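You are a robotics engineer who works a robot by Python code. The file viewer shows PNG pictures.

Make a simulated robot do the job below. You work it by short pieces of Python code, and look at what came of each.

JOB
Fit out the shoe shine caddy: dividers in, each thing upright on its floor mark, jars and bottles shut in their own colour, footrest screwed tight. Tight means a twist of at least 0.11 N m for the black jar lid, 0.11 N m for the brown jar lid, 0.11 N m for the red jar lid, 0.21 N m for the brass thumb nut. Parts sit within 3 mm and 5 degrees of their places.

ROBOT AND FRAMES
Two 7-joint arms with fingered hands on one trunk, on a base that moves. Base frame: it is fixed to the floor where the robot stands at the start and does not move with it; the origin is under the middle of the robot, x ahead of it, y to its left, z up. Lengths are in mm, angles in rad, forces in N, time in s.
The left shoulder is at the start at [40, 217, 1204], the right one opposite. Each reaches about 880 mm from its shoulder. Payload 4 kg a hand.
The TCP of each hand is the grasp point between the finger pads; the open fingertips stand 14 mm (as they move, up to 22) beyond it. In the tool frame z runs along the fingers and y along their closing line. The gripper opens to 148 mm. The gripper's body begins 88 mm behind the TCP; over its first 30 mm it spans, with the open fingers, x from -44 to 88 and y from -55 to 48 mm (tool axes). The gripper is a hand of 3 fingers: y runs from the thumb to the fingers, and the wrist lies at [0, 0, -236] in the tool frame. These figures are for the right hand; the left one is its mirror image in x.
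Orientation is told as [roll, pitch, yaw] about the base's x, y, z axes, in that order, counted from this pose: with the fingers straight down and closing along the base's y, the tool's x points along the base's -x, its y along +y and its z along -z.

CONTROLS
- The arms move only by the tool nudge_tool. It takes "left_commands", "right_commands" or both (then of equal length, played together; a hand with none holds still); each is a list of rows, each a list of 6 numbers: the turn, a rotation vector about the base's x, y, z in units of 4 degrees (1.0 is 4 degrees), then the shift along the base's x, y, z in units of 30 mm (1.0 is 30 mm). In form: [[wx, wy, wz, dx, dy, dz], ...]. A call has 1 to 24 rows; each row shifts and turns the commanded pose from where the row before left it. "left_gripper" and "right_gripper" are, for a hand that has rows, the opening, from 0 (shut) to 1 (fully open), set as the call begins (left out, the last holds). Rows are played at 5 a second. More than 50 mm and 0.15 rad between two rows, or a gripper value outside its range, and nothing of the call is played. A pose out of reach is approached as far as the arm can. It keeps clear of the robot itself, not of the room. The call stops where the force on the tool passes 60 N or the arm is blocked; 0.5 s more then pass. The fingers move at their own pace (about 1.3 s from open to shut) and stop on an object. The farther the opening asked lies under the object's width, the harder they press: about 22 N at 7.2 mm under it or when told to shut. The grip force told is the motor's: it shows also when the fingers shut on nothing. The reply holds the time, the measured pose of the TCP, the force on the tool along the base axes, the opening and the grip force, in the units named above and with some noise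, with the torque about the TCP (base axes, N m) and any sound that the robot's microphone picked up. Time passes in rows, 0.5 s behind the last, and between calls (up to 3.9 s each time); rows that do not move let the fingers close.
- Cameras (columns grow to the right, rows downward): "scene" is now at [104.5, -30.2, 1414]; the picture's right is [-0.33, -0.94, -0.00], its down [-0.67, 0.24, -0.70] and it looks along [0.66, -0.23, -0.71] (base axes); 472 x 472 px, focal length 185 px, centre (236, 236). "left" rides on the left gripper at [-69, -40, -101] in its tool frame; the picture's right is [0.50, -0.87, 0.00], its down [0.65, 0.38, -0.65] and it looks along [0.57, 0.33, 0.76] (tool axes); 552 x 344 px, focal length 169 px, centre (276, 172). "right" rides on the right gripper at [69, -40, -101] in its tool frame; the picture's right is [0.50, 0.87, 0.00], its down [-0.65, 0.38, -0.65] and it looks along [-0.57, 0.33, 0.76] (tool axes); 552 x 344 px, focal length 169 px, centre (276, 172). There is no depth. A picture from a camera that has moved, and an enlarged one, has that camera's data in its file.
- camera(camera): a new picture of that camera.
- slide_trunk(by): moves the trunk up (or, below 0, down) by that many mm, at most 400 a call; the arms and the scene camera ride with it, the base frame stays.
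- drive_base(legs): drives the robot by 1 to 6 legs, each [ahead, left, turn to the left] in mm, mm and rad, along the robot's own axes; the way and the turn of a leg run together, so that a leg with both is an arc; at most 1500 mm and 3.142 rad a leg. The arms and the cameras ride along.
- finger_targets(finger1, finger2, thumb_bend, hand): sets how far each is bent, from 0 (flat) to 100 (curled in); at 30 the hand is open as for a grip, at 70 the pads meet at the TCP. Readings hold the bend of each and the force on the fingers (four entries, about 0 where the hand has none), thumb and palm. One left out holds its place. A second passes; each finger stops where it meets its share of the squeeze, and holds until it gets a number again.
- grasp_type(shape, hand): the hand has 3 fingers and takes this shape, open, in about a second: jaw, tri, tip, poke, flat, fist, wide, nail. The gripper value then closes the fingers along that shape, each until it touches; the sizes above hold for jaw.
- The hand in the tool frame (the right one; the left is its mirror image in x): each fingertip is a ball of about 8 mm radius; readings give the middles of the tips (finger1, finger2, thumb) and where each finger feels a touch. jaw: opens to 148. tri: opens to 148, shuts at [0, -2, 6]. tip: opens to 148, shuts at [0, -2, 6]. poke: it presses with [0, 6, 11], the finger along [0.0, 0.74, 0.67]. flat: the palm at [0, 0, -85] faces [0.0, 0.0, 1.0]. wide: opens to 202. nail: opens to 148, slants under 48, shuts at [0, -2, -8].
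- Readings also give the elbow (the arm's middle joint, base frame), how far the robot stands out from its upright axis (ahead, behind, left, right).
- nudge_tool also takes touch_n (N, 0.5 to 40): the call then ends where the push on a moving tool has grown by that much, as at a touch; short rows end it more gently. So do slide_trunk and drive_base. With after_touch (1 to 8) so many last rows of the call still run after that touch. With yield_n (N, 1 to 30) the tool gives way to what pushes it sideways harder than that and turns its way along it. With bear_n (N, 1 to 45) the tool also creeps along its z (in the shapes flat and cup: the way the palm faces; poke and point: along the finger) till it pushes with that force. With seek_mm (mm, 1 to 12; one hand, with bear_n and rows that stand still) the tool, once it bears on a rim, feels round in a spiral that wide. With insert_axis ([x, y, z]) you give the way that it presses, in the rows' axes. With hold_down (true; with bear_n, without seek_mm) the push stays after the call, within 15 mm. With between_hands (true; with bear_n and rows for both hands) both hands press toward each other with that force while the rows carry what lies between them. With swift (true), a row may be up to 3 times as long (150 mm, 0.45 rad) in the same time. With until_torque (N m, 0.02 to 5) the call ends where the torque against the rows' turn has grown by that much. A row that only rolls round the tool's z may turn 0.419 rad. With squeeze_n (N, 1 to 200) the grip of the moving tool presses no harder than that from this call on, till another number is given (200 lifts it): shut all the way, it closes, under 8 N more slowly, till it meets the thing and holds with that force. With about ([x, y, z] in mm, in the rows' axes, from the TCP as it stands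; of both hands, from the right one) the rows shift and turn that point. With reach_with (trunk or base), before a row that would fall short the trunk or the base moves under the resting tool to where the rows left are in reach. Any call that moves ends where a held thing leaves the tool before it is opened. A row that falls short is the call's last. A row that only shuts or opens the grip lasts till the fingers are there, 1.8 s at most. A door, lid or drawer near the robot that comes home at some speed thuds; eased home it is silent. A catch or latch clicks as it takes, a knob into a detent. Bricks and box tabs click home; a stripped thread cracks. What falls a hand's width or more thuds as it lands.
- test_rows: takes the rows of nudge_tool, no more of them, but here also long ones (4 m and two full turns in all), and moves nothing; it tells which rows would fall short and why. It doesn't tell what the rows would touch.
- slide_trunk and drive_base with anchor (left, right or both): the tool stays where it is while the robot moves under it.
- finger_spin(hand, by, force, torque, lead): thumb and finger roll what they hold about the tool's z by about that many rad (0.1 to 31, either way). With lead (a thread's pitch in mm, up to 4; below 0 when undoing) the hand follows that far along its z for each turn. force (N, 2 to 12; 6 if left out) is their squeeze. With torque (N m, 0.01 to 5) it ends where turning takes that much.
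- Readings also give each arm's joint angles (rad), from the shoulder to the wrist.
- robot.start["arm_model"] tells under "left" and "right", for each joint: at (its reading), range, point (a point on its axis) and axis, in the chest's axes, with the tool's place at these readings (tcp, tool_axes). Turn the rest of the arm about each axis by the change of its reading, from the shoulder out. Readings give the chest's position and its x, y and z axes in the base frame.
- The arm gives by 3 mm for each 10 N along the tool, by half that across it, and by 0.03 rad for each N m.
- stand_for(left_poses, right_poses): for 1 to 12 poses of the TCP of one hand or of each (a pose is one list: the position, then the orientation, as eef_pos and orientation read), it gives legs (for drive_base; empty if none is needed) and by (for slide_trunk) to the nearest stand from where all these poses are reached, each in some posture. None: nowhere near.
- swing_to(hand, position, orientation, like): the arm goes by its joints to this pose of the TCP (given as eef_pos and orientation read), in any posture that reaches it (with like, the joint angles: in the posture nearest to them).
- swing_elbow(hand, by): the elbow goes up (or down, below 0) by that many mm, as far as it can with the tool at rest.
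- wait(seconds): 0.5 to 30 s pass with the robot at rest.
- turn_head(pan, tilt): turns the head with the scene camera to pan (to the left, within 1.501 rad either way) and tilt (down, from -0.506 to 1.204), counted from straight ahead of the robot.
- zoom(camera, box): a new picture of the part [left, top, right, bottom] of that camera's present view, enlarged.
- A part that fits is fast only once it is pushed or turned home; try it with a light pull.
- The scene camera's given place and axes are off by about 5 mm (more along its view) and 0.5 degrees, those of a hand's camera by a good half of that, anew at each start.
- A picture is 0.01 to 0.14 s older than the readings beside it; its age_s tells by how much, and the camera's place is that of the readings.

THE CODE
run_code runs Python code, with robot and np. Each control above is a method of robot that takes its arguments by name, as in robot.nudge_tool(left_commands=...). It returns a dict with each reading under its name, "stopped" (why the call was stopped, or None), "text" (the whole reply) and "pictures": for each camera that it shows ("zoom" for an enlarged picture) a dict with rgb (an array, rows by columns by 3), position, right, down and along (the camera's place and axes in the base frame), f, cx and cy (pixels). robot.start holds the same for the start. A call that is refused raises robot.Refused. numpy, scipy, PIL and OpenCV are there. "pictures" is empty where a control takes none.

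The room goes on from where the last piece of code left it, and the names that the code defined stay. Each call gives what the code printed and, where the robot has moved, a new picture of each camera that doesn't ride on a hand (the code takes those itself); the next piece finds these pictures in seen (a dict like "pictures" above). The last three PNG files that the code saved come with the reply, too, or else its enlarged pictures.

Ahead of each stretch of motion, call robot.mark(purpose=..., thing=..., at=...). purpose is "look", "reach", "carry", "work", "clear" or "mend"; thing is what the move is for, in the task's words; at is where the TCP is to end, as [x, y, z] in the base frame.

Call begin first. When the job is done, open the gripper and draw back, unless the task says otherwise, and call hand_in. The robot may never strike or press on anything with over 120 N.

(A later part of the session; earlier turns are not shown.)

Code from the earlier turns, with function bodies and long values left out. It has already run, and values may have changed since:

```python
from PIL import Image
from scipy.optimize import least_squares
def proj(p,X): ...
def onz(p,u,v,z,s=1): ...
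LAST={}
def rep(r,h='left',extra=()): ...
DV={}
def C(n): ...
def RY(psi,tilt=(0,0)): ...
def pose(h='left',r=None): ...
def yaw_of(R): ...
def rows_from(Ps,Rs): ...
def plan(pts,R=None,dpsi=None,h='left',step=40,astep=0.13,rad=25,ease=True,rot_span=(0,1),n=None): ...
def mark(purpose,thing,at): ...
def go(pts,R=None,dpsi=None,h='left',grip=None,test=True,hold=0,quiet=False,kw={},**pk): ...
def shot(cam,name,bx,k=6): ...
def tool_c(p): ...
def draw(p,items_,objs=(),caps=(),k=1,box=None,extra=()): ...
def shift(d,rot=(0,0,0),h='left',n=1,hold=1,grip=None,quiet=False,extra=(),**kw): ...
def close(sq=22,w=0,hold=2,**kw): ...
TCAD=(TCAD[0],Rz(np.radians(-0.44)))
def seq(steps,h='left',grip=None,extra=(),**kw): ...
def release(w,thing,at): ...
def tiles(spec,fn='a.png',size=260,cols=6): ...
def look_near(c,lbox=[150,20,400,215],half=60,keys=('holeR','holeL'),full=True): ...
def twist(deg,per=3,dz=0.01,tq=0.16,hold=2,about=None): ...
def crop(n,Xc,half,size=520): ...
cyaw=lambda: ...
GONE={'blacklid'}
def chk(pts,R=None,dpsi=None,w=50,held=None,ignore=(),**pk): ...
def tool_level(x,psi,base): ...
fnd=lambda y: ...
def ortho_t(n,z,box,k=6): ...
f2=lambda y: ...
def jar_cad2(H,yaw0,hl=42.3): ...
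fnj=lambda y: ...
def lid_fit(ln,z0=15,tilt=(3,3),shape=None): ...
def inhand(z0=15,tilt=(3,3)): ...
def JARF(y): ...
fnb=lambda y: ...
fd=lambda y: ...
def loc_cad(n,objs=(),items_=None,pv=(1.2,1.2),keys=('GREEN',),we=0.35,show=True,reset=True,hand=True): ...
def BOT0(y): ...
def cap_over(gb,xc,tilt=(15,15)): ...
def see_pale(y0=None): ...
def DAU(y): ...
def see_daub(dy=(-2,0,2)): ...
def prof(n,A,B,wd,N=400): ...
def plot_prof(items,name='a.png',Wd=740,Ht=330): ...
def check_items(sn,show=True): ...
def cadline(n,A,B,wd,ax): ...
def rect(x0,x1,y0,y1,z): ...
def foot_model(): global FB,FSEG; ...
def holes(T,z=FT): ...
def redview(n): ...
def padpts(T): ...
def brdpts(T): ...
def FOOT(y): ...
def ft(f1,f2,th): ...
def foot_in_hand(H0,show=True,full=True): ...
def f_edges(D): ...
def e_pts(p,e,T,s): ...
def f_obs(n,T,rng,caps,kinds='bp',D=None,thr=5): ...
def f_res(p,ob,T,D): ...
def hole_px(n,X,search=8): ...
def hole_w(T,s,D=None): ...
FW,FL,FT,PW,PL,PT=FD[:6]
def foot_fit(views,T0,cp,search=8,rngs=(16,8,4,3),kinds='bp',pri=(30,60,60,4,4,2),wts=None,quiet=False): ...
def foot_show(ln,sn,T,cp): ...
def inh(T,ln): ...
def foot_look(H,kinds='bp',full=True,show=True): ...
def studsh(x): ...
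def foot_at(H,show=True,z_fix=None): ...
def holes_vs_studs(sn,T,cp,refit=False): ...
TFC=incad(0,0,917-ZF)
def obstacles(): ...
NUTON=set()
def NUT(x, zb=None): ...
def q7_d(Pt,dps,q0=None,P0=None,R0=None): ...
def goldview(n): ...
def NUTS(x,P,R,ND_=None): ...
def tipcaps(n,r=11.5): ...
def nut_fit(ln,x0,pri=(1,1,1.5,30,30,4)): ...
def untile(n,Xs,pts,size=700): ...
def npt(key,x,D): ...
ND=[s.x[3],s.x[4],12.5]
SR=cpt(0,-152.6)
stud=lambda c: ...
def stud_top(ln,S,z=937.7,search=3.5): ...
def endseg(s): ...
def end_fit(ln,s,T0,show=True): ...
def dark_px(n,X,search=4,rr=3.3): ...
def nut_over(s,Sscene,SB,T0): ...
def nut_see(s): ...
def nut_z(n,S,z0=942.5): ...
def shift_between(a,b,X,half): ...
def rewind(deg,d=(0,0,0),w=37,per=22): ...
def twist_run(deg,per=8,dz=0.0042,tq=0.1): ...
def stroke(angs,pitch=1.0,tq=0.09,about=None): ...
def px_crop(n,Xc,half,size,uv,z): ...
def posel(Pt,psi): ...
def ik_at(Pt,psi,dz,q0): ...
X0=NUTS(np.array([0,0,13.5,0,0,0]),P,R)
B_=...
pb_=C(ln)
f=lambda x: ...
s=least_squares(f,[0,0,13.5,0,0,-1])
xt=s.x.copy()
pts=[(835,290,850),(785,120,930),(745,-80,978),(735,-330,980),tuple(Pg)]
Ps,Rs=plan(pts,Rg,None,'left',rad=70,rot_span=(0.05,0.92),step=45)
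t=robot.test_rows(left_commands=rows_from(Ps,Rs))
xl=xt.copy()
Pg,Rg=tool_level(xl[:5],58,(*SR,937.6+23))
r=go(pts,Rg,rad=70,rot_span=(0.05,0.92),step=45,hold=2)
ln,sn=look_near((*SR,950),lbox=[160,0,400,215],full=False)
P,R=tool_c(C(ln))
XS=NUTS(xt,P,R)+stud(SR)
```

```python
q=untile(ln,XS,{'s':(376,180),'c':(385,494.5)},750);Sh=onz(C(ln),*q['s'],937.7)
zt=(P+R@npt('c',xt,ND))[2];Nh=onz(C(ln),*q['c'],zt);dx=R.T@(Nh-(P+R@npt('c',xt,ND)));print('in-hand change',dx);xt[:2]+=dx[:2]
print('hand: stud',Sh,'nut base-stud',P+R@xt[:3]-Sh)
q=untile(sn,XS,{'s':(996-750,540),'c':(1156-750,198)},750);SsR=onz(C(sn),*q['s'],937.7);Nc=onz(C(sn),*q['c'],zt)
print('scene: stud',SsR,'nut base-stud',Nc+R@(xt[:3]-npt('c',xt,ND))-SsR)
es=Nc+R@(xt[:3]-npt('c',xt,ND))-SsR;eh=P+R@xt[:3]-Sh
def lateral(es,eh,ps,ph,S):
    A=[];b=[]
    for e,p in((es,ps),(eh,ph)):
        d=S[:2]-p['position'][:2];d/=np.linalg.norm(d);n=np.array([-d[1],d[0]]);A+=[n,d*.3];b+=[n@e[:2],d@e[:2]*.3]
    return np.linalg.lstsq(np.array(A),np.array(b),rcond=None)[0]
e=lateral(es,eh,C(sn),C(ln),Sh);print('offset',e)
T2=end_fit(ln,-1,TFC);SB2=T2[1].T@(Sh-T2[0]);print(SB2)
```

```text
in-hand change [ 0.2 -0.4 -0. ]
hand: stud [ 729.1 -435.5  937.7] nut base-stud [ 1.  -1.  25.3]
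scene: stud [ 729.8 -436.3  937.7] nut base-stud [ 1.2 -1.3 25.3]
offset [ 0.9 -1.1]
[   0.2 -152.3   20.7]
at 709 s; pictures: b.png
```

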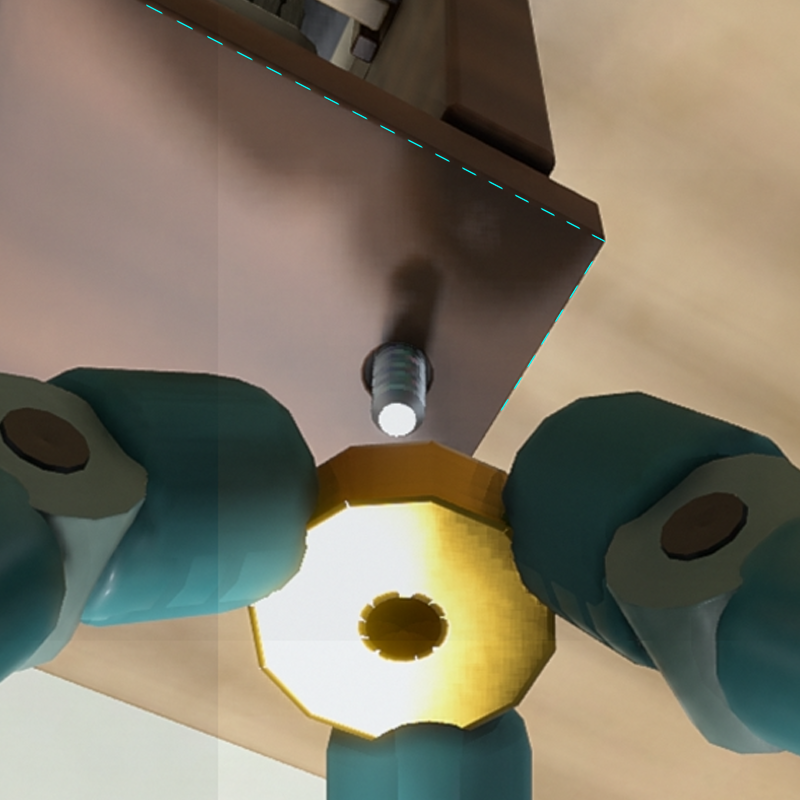

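```python
r=seq([(-0.3,0.4,-4),(-0.4,0.4,-8),(-0.2,0.3,-7),(0,0,-3),(0,0,0),(0,0,0)])
ln,sn,T2,ax=nut_over(-1,SsR,SB2,T2)
```

```text
t 711.1 stop None | left uvz [ 729.3 -436.8  951.4] rpy [0.0, 0.06, 58.17] F [-0.3 -0.3 -0.5] Tq [0.02, 0.03, 0.02] w 21.1 gf 14.1
hand: nut base-stud [-1.5  0.4  0.9] tool [ 729.4 -437.7  952.1]
at 711 s; pictures: scene, a.png
```

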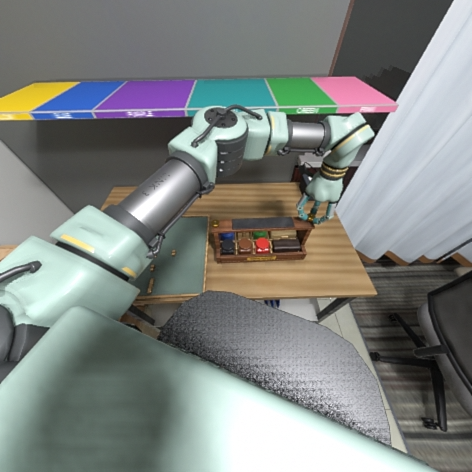

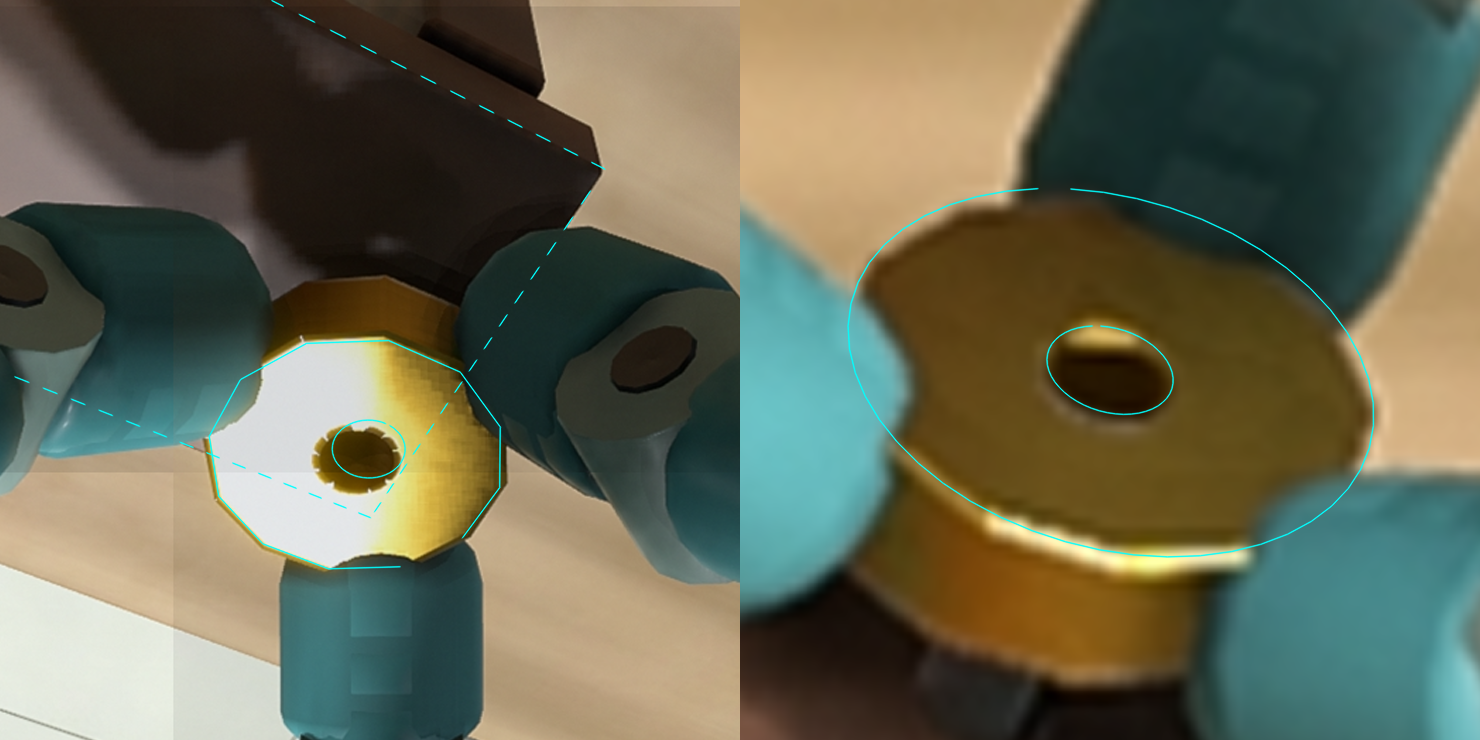

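```python
r=seq([(0.9,-0.55,0),(0,0,-0.4)]+[(0,0,-1.0)]*11,touch_n=2.5,extra=('left_finger forces',))
ln,sn,T2,ax=nut_over(-1,SsR,SB2,T2)
```

```text
t 714.1 stop stopped in row 12 (left hand): the force on the tool changed by as much as was asked; the commanded pose now lies on the row's line, as far along as the tool got | left uvz [ 730.3 -438.2  944. ] rpy [0.11, 0.0, 57.94] F [-0.8 -1.3 -0.8] Tq [-0.032, -0.003, -0.01] w 21.5 gf 15.0
    left_finger forces [17.3, 11.7, 0.0, 0.1, 13.2, 0.0]
hand: nut base-stud [-0.4 -2.2 -7.4] tool [ 730.  -437.7  943.8]
at 714 s; pictures: scene, a.png
```

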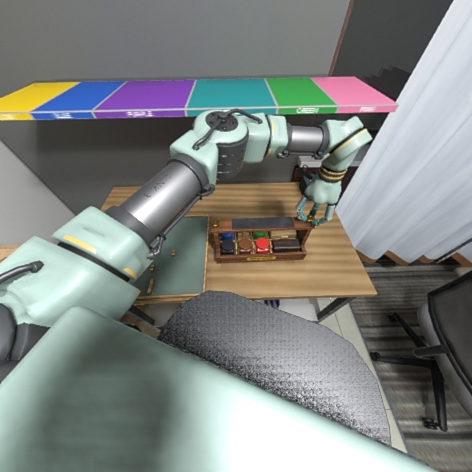

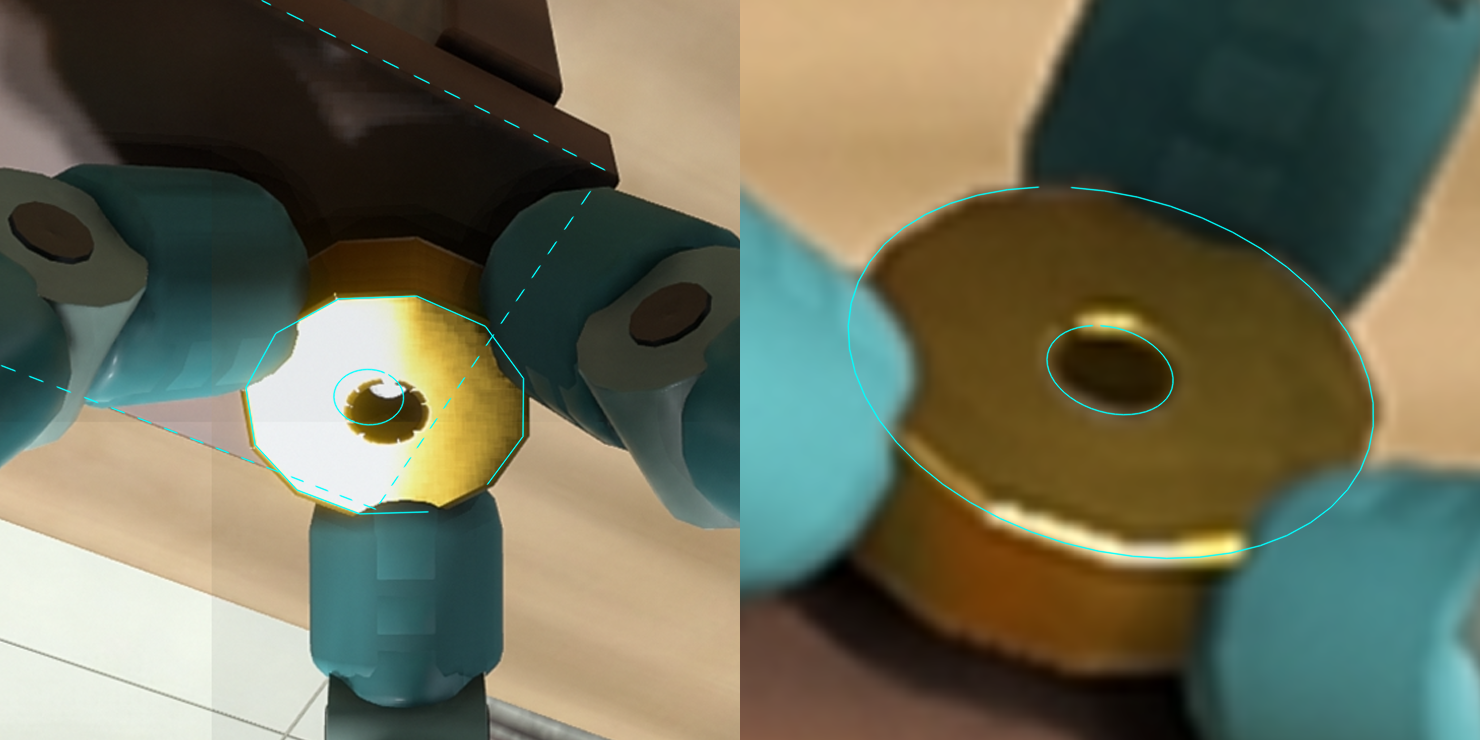

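```python
mark('work','brass thumb nut',(729,-436,941))
P,R=pose();ab=R@xt[:3];ab[2]=0
AL="left joints allow a turn about the tool's z of";print(LAST[AL])
r=stroke([7]+[15]*11+[8],about=ab,tq=0.1);print(r[AL]);turned2=180
ln,sn=nut_see(-1)
```

```text
[3.316, -2.793]
t 717.4 stop None | left uvz [ 727.4 -433.3  943.8] rpy [-0.06, 0.0, -122.14] F [-2.   2.2 -3.7] Tq [0.057, 0.046, 0.04] w 21.0 gf 19.9
   turned 180.1 of 180 q7 -2.745 ff [21.6, 14.4, 0.1, 0.1, 18.2, 0.0] [[-13.6, 6.9, 5.1], [9.8, 8.4, 5.2], [-0.9, -12.1, 6.0]]
[0.175, -5.934]
tool [ 728.  -433.5  943.5] psi -122.0
at 717 s; pictures: scene, a.png
```

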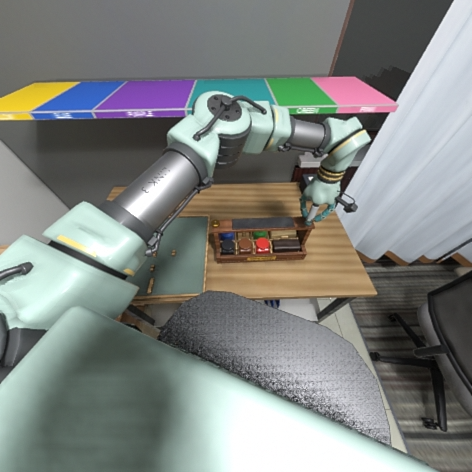

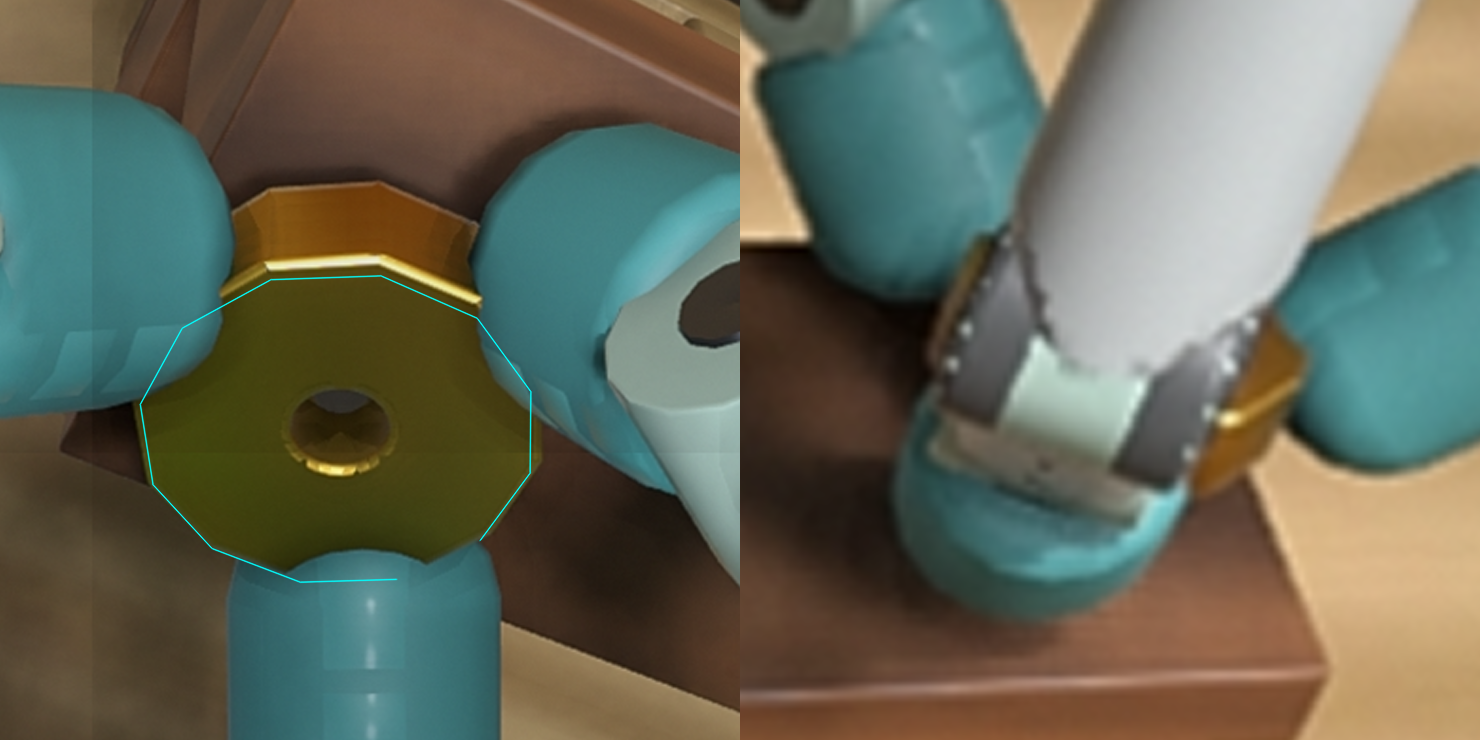

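```python
r=rewind(330,(0.7,-1.0,-0.8));print(r[AL])
ln,sn=nut_see(-1)
P,R=tool_c(C(ln))
```

```text
t 723.5 stop None | left uvz [ 729.5 -434.8  943.5] rpy [0.0, -0.29, -151.88] F [-0.9  0.1  0.5] Tq [0.012, -0.028, 0.01] w 36.8 gf 0.1
    left_finger forces [0.1, 0.1, 0.0, 0.1, 0.0, 0.0]
    left_joint angles [1.604, -0.023, -1.642, 1.049, -2.086, 1.838, 2.941]
[5.934, -0.349]
tool [ 729.5 -435.   944.6] psi -152.0
at 723 s; pictures: scene, a.png
```

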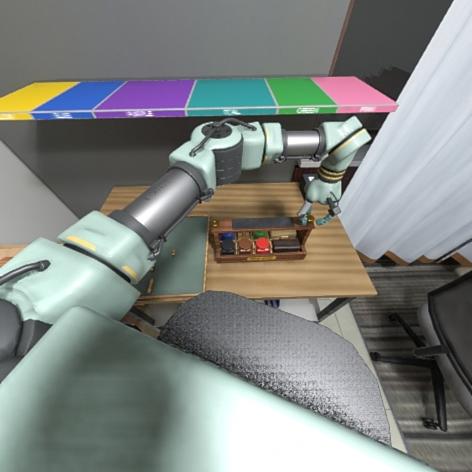

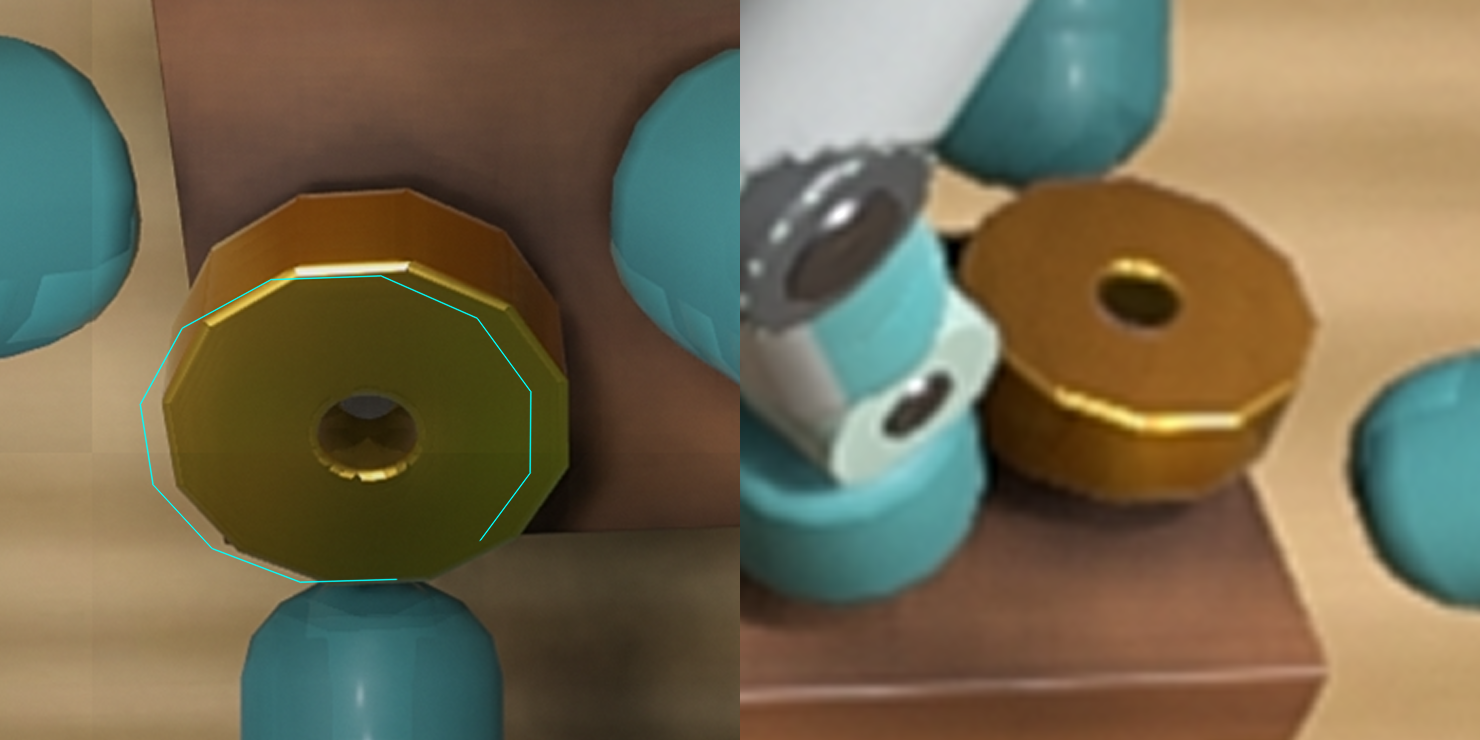

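```python
def prof_(tot,n=24):
    w=np.ones(n);w[0]=.5;w[-2:]=[.7,.35];return list(w/w.sum()*tot)
r=close(22,hold=1)
r=stroke(prof_(335,21),tq=0.1);turned2+=335;print(r[AL])
assert not r['stopped']
r=rewind(345,(0,0,0));print(r[AL])
ln,sn=nut_see(-1)
```

```text
t 725.6 stop None | left uvz [ 727.6 -435.9  944. ] rpy [-0.17, -0.29, -152.0] F [-3.1  2.8 -1.1] Tq [0.041, 0.006, 0.02] w 20.5 gf 21.9
    left_fingertips [[-15.9, 8.3, 6.1], [16.0, 9.1, 5.6], [0.8, -17.5, 6.1]]
    left_finger forces [17.0, 18.2, 0.0, 0.0, 19.6, 0.1]
    left_bend [65.0, 64.0, 65.0]
t 730.4 stop None | left uvz [ 727.1 -435.2  942.3] rpy [0.0, -0.23, -127.36] F [-2.1 -1.1 -2.4] Tq [-0.022, 0.001, 0.02] w 20.0 gf 21.6
   turned 335.4 of 335 q7 -2.834 ff [18.0, 20.1, 0.0, 0.0, 20.0, 0.0] [[-11.4, 6.6, 5.7], [11.9, 7.3, 6.7], [0.6, -12.1, 6.3]]
[0.0, -5.934]
t 736.5 stop None | left uvz [ 728.  -435.5  944.8] rpy [-0.06, 0.06, -142.03] F [-0.2 -0.1  0. ] Tq [0.004, -0.009, 0.0] w 38.6 gf 0.0
    left_finger forces [0.0, 0.0, 0.1, 0.0, 0.0, 0.0]
    left_joint angles [1.525, -0.028, -1.475, 1.045, -2.323, 1.995, 3.037]
[6.109, 0.0]
tool [ 729.5 -435.2  945.2] psi -142.0
at 736 s; pictures: scene, a.png
```

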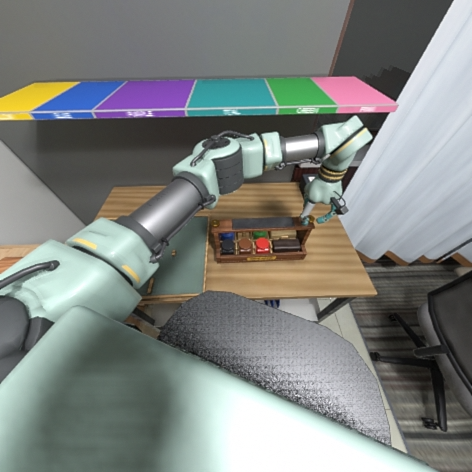

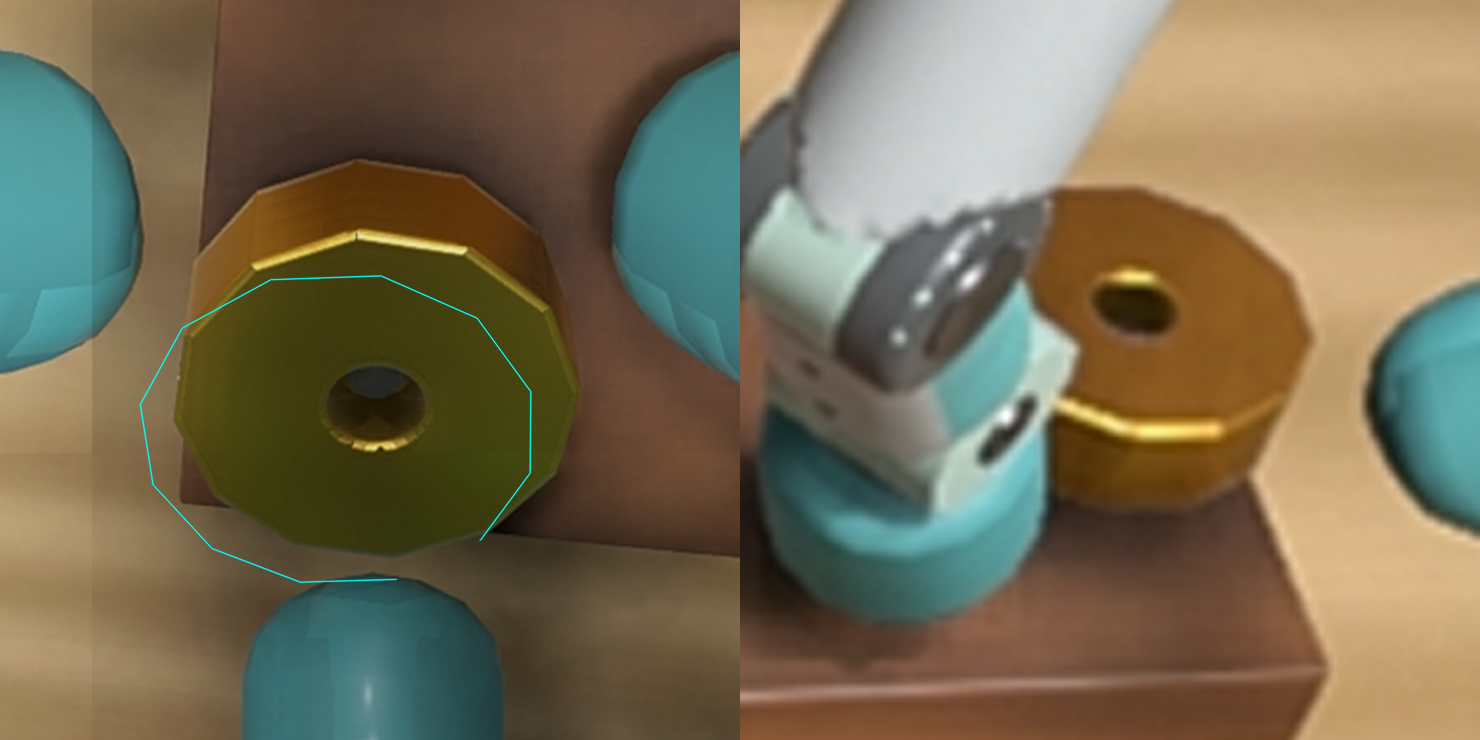

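```python
shift((0,0,-2.2),hold=0,quiet=True)
r=close(22,hold=1)
r=stroke(prof_(345,21),tq=0.1);turned2+=345;print(r[AL])
assert not r['stopped']
r=rewind(345,(0,0,0));print(r[AL])
ln,sn=nut_see(-1)
```

```text
t 738.7 stop None | left uvz [ 728.9 -433.9  941.9] rpy [-0.11, 0.06, -142.03] F [-1.1  1.3 -0.1] Tq [0.028, 0.012, -0.02] w 23.5 gf 14.7
    left_fingertips [[-16.2, 8.6, 4.4], [15.6, 8.2, 5.5], [0.1, -17.8, 5.3]]
    left_finger forces [14.1, 12.5, 0.0, 0.1, 14.6, 0.1]
    left_bend [65.0, 65.0, 64.0]
t 743.5 stop None | left uvz [ 728.7 -432.7  941.6] rpy [0.06, 0.34, -127.3] F [-2.8  5.2 -0.6] Tq [-0.013, 0.005, 0.01] w 22.8 gf 21.7
   turned 345.3 of 345 q7 -2.84 ff [20.2, 18.5, 0.1, 0.0, 20.2, 0.0] [[-11.9, 7.7, 5.0], [9.8, 9.1, 4.7], [-0.2, -11.8, 5.4]]
[0.0, -6.109]
t 749.8 stop None | left uvz [ 728.3 -436.8  940.8] rpy [0.0, -0.4, -142.2] F [-0.1  0.2 -0.7] Tq [0.007, 0.035, 0.0] w 38.1 gf 0.1
    left_finger forces [0.0, 0.0, 0.1, 0.1, 0.1, 0.1]
    left_joint angles [1.531, -0.024, -1.478, 1.045, -2.306, 1.988, 3.033]
[6.109, 0.0]
tool [ 729.3 -435.9  942.2] psi -142.2
at 750 s; pictures: scene, a.png
```

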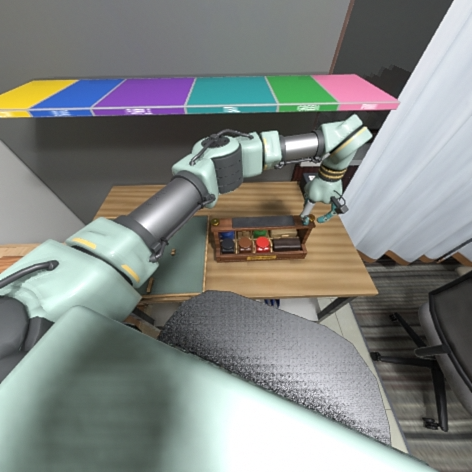

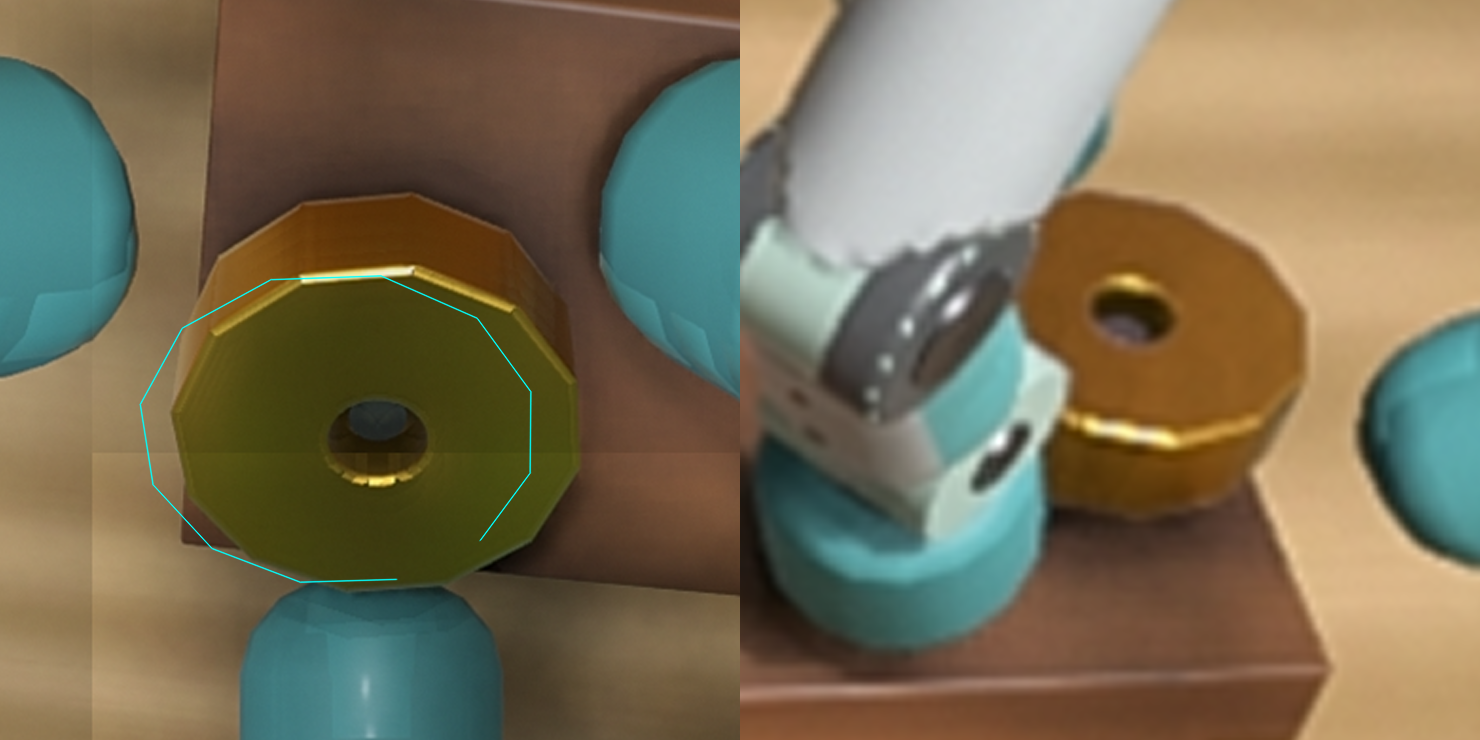

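```python
shift((0,0,0.7),hold=0,quiet=True)
r=close(22,hold=1)
r=stroke(prof_(345,23),tq=0.1);turned2+=345;print(r[AL])
assert not r['stopped']
r=rewind(345,(0,0,0.2));print(r[AL],r.get('left_touch'))
ln,sn=nut_see(-1)
```

```text
t 751.8 stop None | left uvz [ 728.5 -436.5  940.7] rpy [0.0, -0.29, -142.31] F [ 0.8 -0.5 -0.4] Tq [0.024, 0.021, -0.01] w 24.6 gf 15.2
    left_fingertips [[-15.5, 9.5, 4.5], [16.5, 10.6, 5.1], [0.1, -18.7, 5.3]]
    left_finger forces [12.2, 12.2, 0.0, 0.0, 12.9, 0.0]
    left_bend [65.0, 65.0, 64.0]
t 757.1 stop None | left uvz [ 729.5 -436.2  940.8] rpy [-0.06, -0.11, -127.3] F [ 1.9 -1.8  0.1] Tq [-0.013, 0.005, 0.02] w 24.4 gf 21.8
   turned 345.0 of 345 q7 -2.85 ff [14.1, 12.9, 0.0, 0.0, 15.9, 0.1] [[-11.4, 5.4, 5.0], [13.4, 5.7, 4.7], [-0.1, -13.7, 4.9]]
[0.0, -6.283]
t 762.4 stop None | left uvz [ 727.7 -436.3  941.5] rpy [0.0, 0.0, -142.54] F [0.1 0.1 0.9] Tq [0.035, -0.007, -0.03] w 36.3 gf 0.0
    left_finger forces [0.0, 0.0, 0.1, 0.1, 0.1, 0.1]
    left_joint angles [1.531, -0.03, -1.464, 1.042, -2.327, 2.007, 3.019]
[6.109, 0.0] None
tool [ 731.1 -436.4  943.4] psi -142.4
at 762 s; pictures: scene, a.png
```

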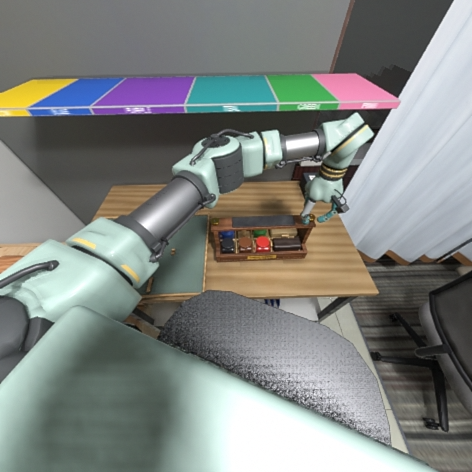

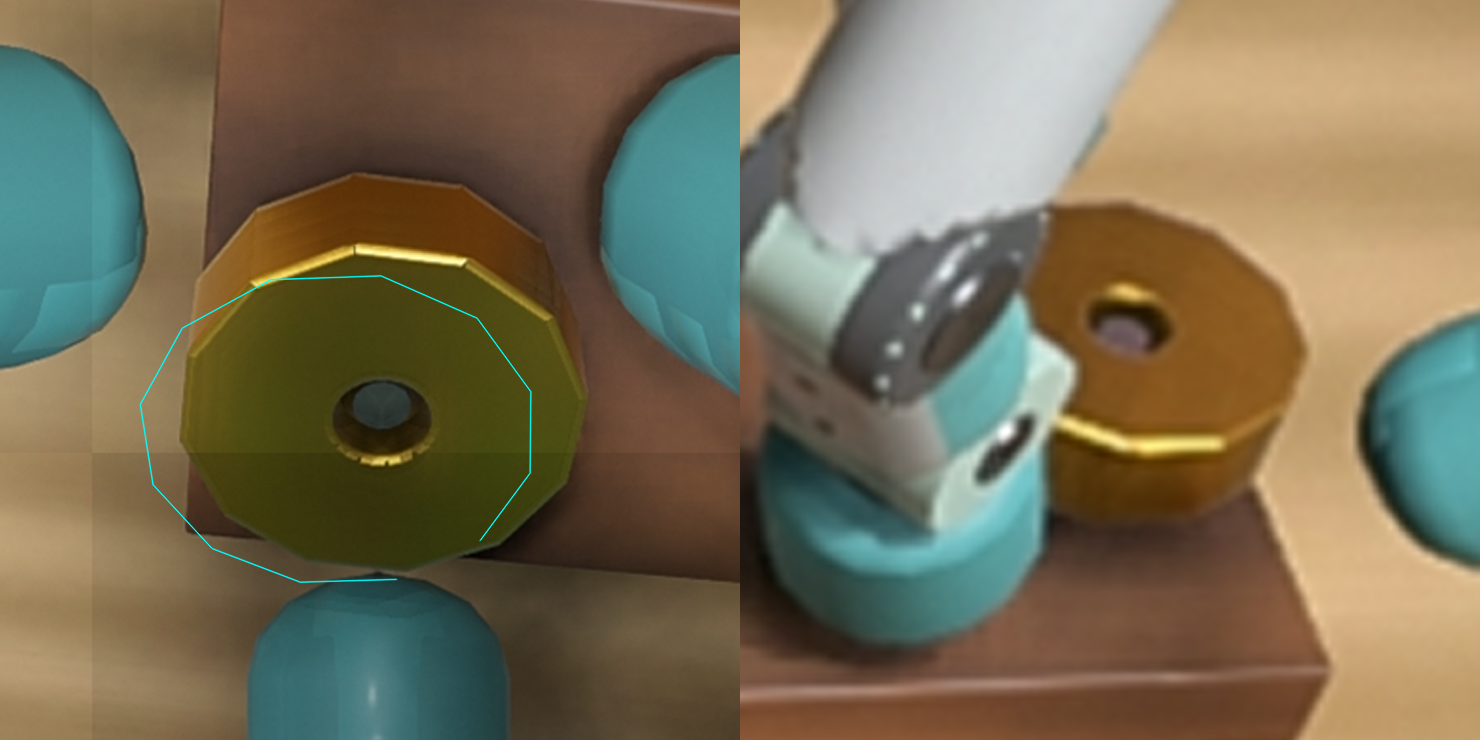

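```python
shift((0,0,-0.7),hold=0,quiet=True)
r=close(22,hold=1);print(r.get('left_touch'))
r=stroke([8]+[16]*10+[12,10]+[7]*11,tq=0.1);turned2+=0;print(r[AL])
if not r['stopped']:
    r=stroke([3]+[4]*18,tq=0.1);print(r[AL])
ln,sn=nut_see(-1)
```

```text
t 764.1 stop None | left uvz [ 726.7 -435.3  940.7] rpy [-0.11, 0.0, -142.66] F [-2.1  1.3  0.4] Tq [0.035, -0.007, 0.03] w 21.8 gf 21.5
    left_fingertips [[-14.8, 9.5, 5.3], [15.8, 9.5, 5.6], [-0.7, -17.3, 5.6]]
    left_finger forces [17.5, 18.9, 0.0, 0.0, 20.2, 0.1]
    left_bend [65.0, 64.0, 64.0]
[[-10.0, 6.6, 6.3], [11.8, 6.8, 5.4], [1.1, -12.7, 5.9]]
t 769.5 stop None | left uvz [ 729.6 -437.4  941.2] rpy [0.4, -0.34, -49.32] F [ 1.2 -3.1  0.4] Tq [0.0, 0.0, 0.04] w 21.8 gf 21.5
   turned 266.7 of 267 q7 -1.487 ff [18.1, 22.0, 0.0, 0.0, 21.4, 0.0] [[-10.2, 8.5, 4.8], [12.6, 6.5, 4.3], [0.3, -13.3, 5.4]]
[1.396, -4.887]
t 772.2 stop stopped in row 10 (left hand): the torque grew by the amount asked; the commanded pose is now the measured one | left uvz [ 727.3 -436.1  940.1] rpy [-0.11, -0.06, -85.42] F [ 0.5 -2.1 -0.3] Tq [-0.075, 0.022, 0.13] w 22.1 gf 22.3
   turned 36.1 of 75 q7 -2.121 ff [18.1, 23.4, 0.0, 0.0, 20.8, 0.0] [[-9.4, 7.3, 4.8], [12.9, 7.0, 5.2], [1.7, -12.6, 5.0]]
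[0.873, -5.411]
tool [ 728.8 -437.2  940.7] psi -85.4
at 772 s; pictures: scene, a.png
```

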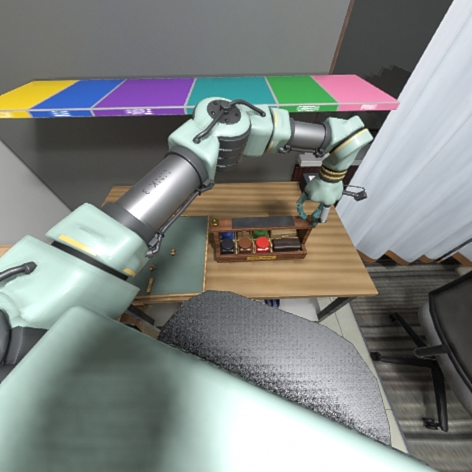

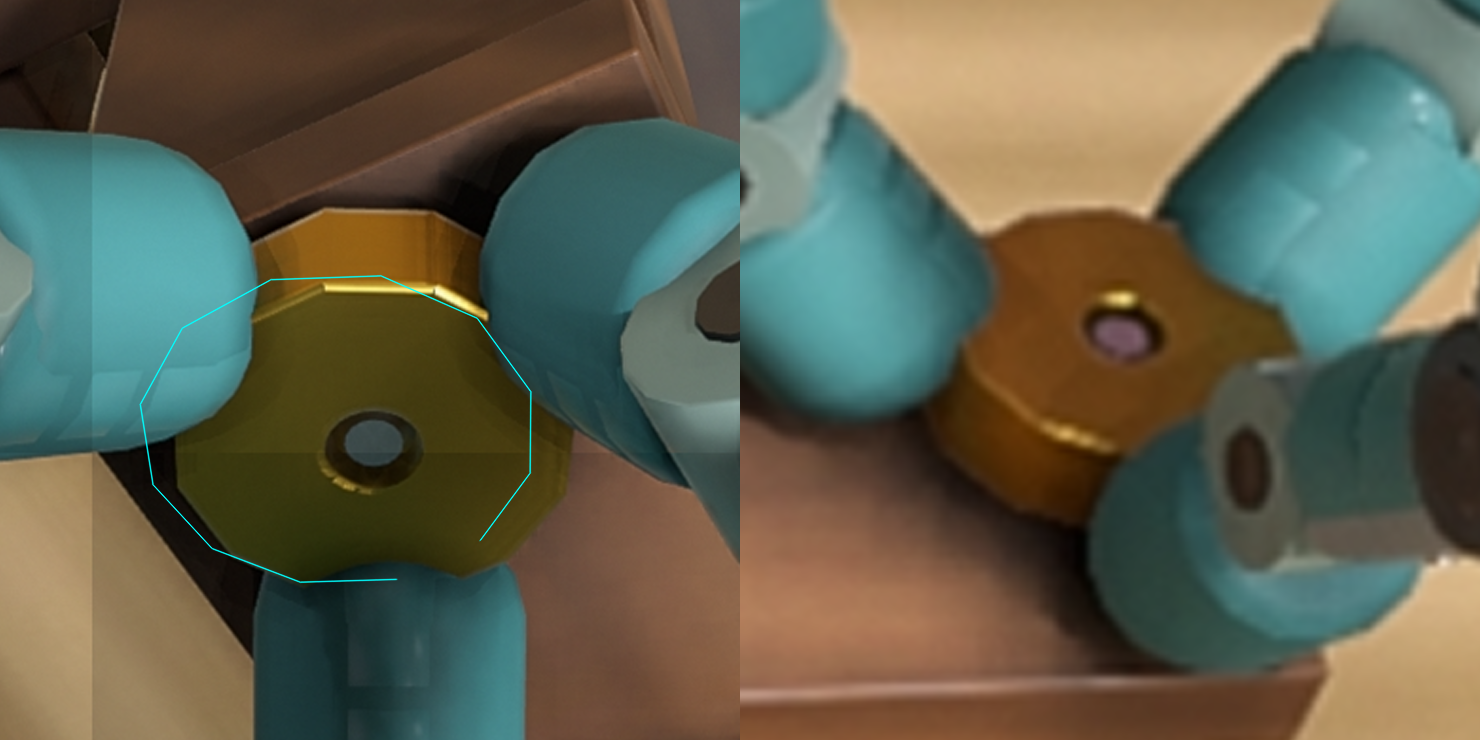

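```python
r=twist(-36,per=1.8,dz=0.01,tq=0.16,hold=2);print(r[AL],r['left_fingertips'])
w=robot.wait(seconds=0.5);rep(w,'left',('left_touch',))
ln,sn=nut_see(-1)
```

```text
t 776.5 stop stopped in row 12 (left hand): the torque grew by the amount asked; the commanded pose is now the measured one | left uvz [ 727.  -437.4  940.7] rpy [-0.23, -0.11, -103.24] F [-1.4  0.   0. ] Tq [-0.052, 0.021, 0.29] w 22.1 gf 22.1
   turned -17.8 q7 -2.431 ff [17.9, 23.6, 0.1, 0.0, 22.0, 0.0] None [[-10.4, 6.9, 5.3], [13.2, 8.2, 5.5], [2.3, -13.5, 4.8]]
[0.524, -5.585] [[-14.0, 9.0, 4.4], [17.6, 9.0, 5.2], [0.4, -17.1, 6.3]]
t 777.0 stop None | left uvz [ 726.9 -437.5  940.6] rpy [-0.23, -0.11, -103.18] F [-0.8 -0.1  1.7] Tq [-0.026, 0.011, 0.3] w 22.1 gf 21.3
    left_touch [[-9.9, 6.9, 5.6], [13.8, 8.5, 4.4], [2.5, -12.7, 5.3]]
tool [ 727.7 -436.7  939.5] psi -103.1
at 777 s; pictures: scene, a.png
```

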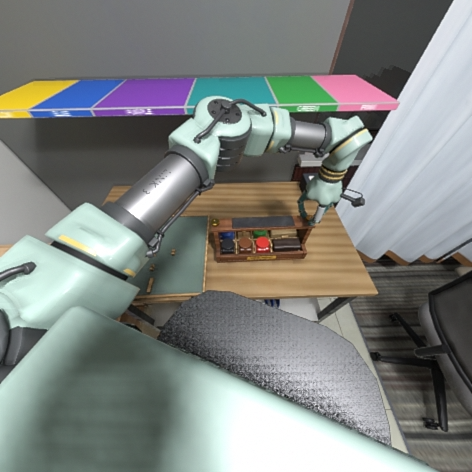

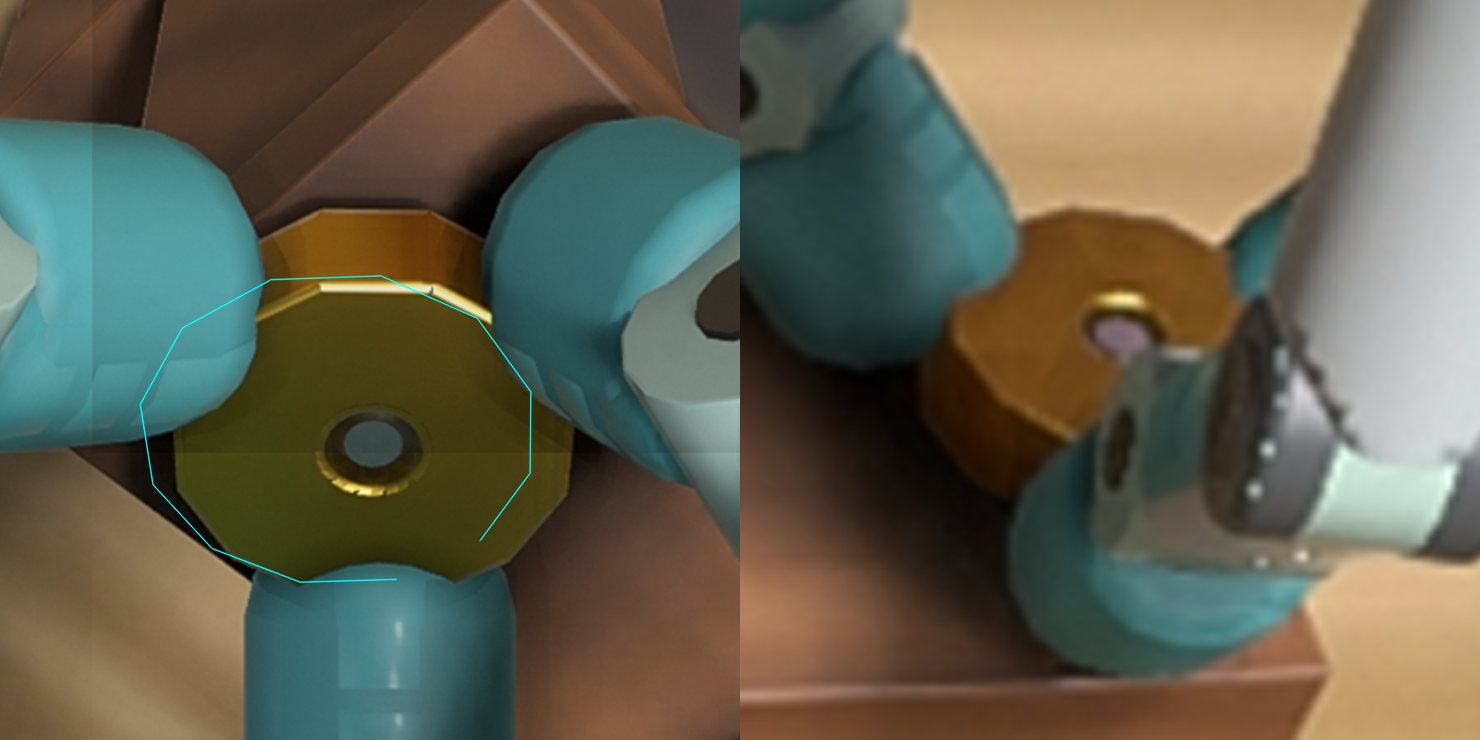

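```python
release(40,'brass thumb nut',(728,-436,990));NUTON.add(-1)
P,R=pose();pts=[(P[0],P[1],1000),(690,-200,1020),(640,110,1010)];Rg=RY(-30)
chk(pts,Rg,w=40,rad=25,rot_span=(0.12,0.95),step=45)
mark('clear','brass thumb nut',pts[-1])
r=go(pts,Rg,rad=25,rot_span=(0.12,0.95),step=45,grip=70,hold=1)
shot('scene','sEnd',(545,900,-480,370,785,945));DV['sEnd']=DV['s200'].copy()
Image.fromarray(crop('sEnd',(727,-283,880),200,1500)['rgb'][350:1200]).save('b.png')
print(r.get('heard'),TCAD[0],cyaw())
```

```text
released: w 40.0 gf 0.0 max finger force 0.1 F [0.3, 0.4, -0.4]
clear: [('rest', -1.4, [727, -437, 941]), ('nutOn-1', 3.1, [727, -437, 941]), ('post-1', 9.4, [727, -437, 941]), ('nutOn+1', 63.0, [677, -120, 1017]), ('post+1', 68.1, [677, -120, 1017]), ('pale', 83.2, [727, -437, 941])] 16 rows
t 782.6 stop None | left uvz [ 639.6  110.8 1010.6] rpy [0.4, -0.63, -30.01] F [ 0.4  0.6 -0.2] Tq [0.026, -0.011, 0.0] w 69.7 gf 0.0
None [ 726.8 -283.4  796.4] 0.638680215687236
at 783 s; pictures: scene, b.png
```

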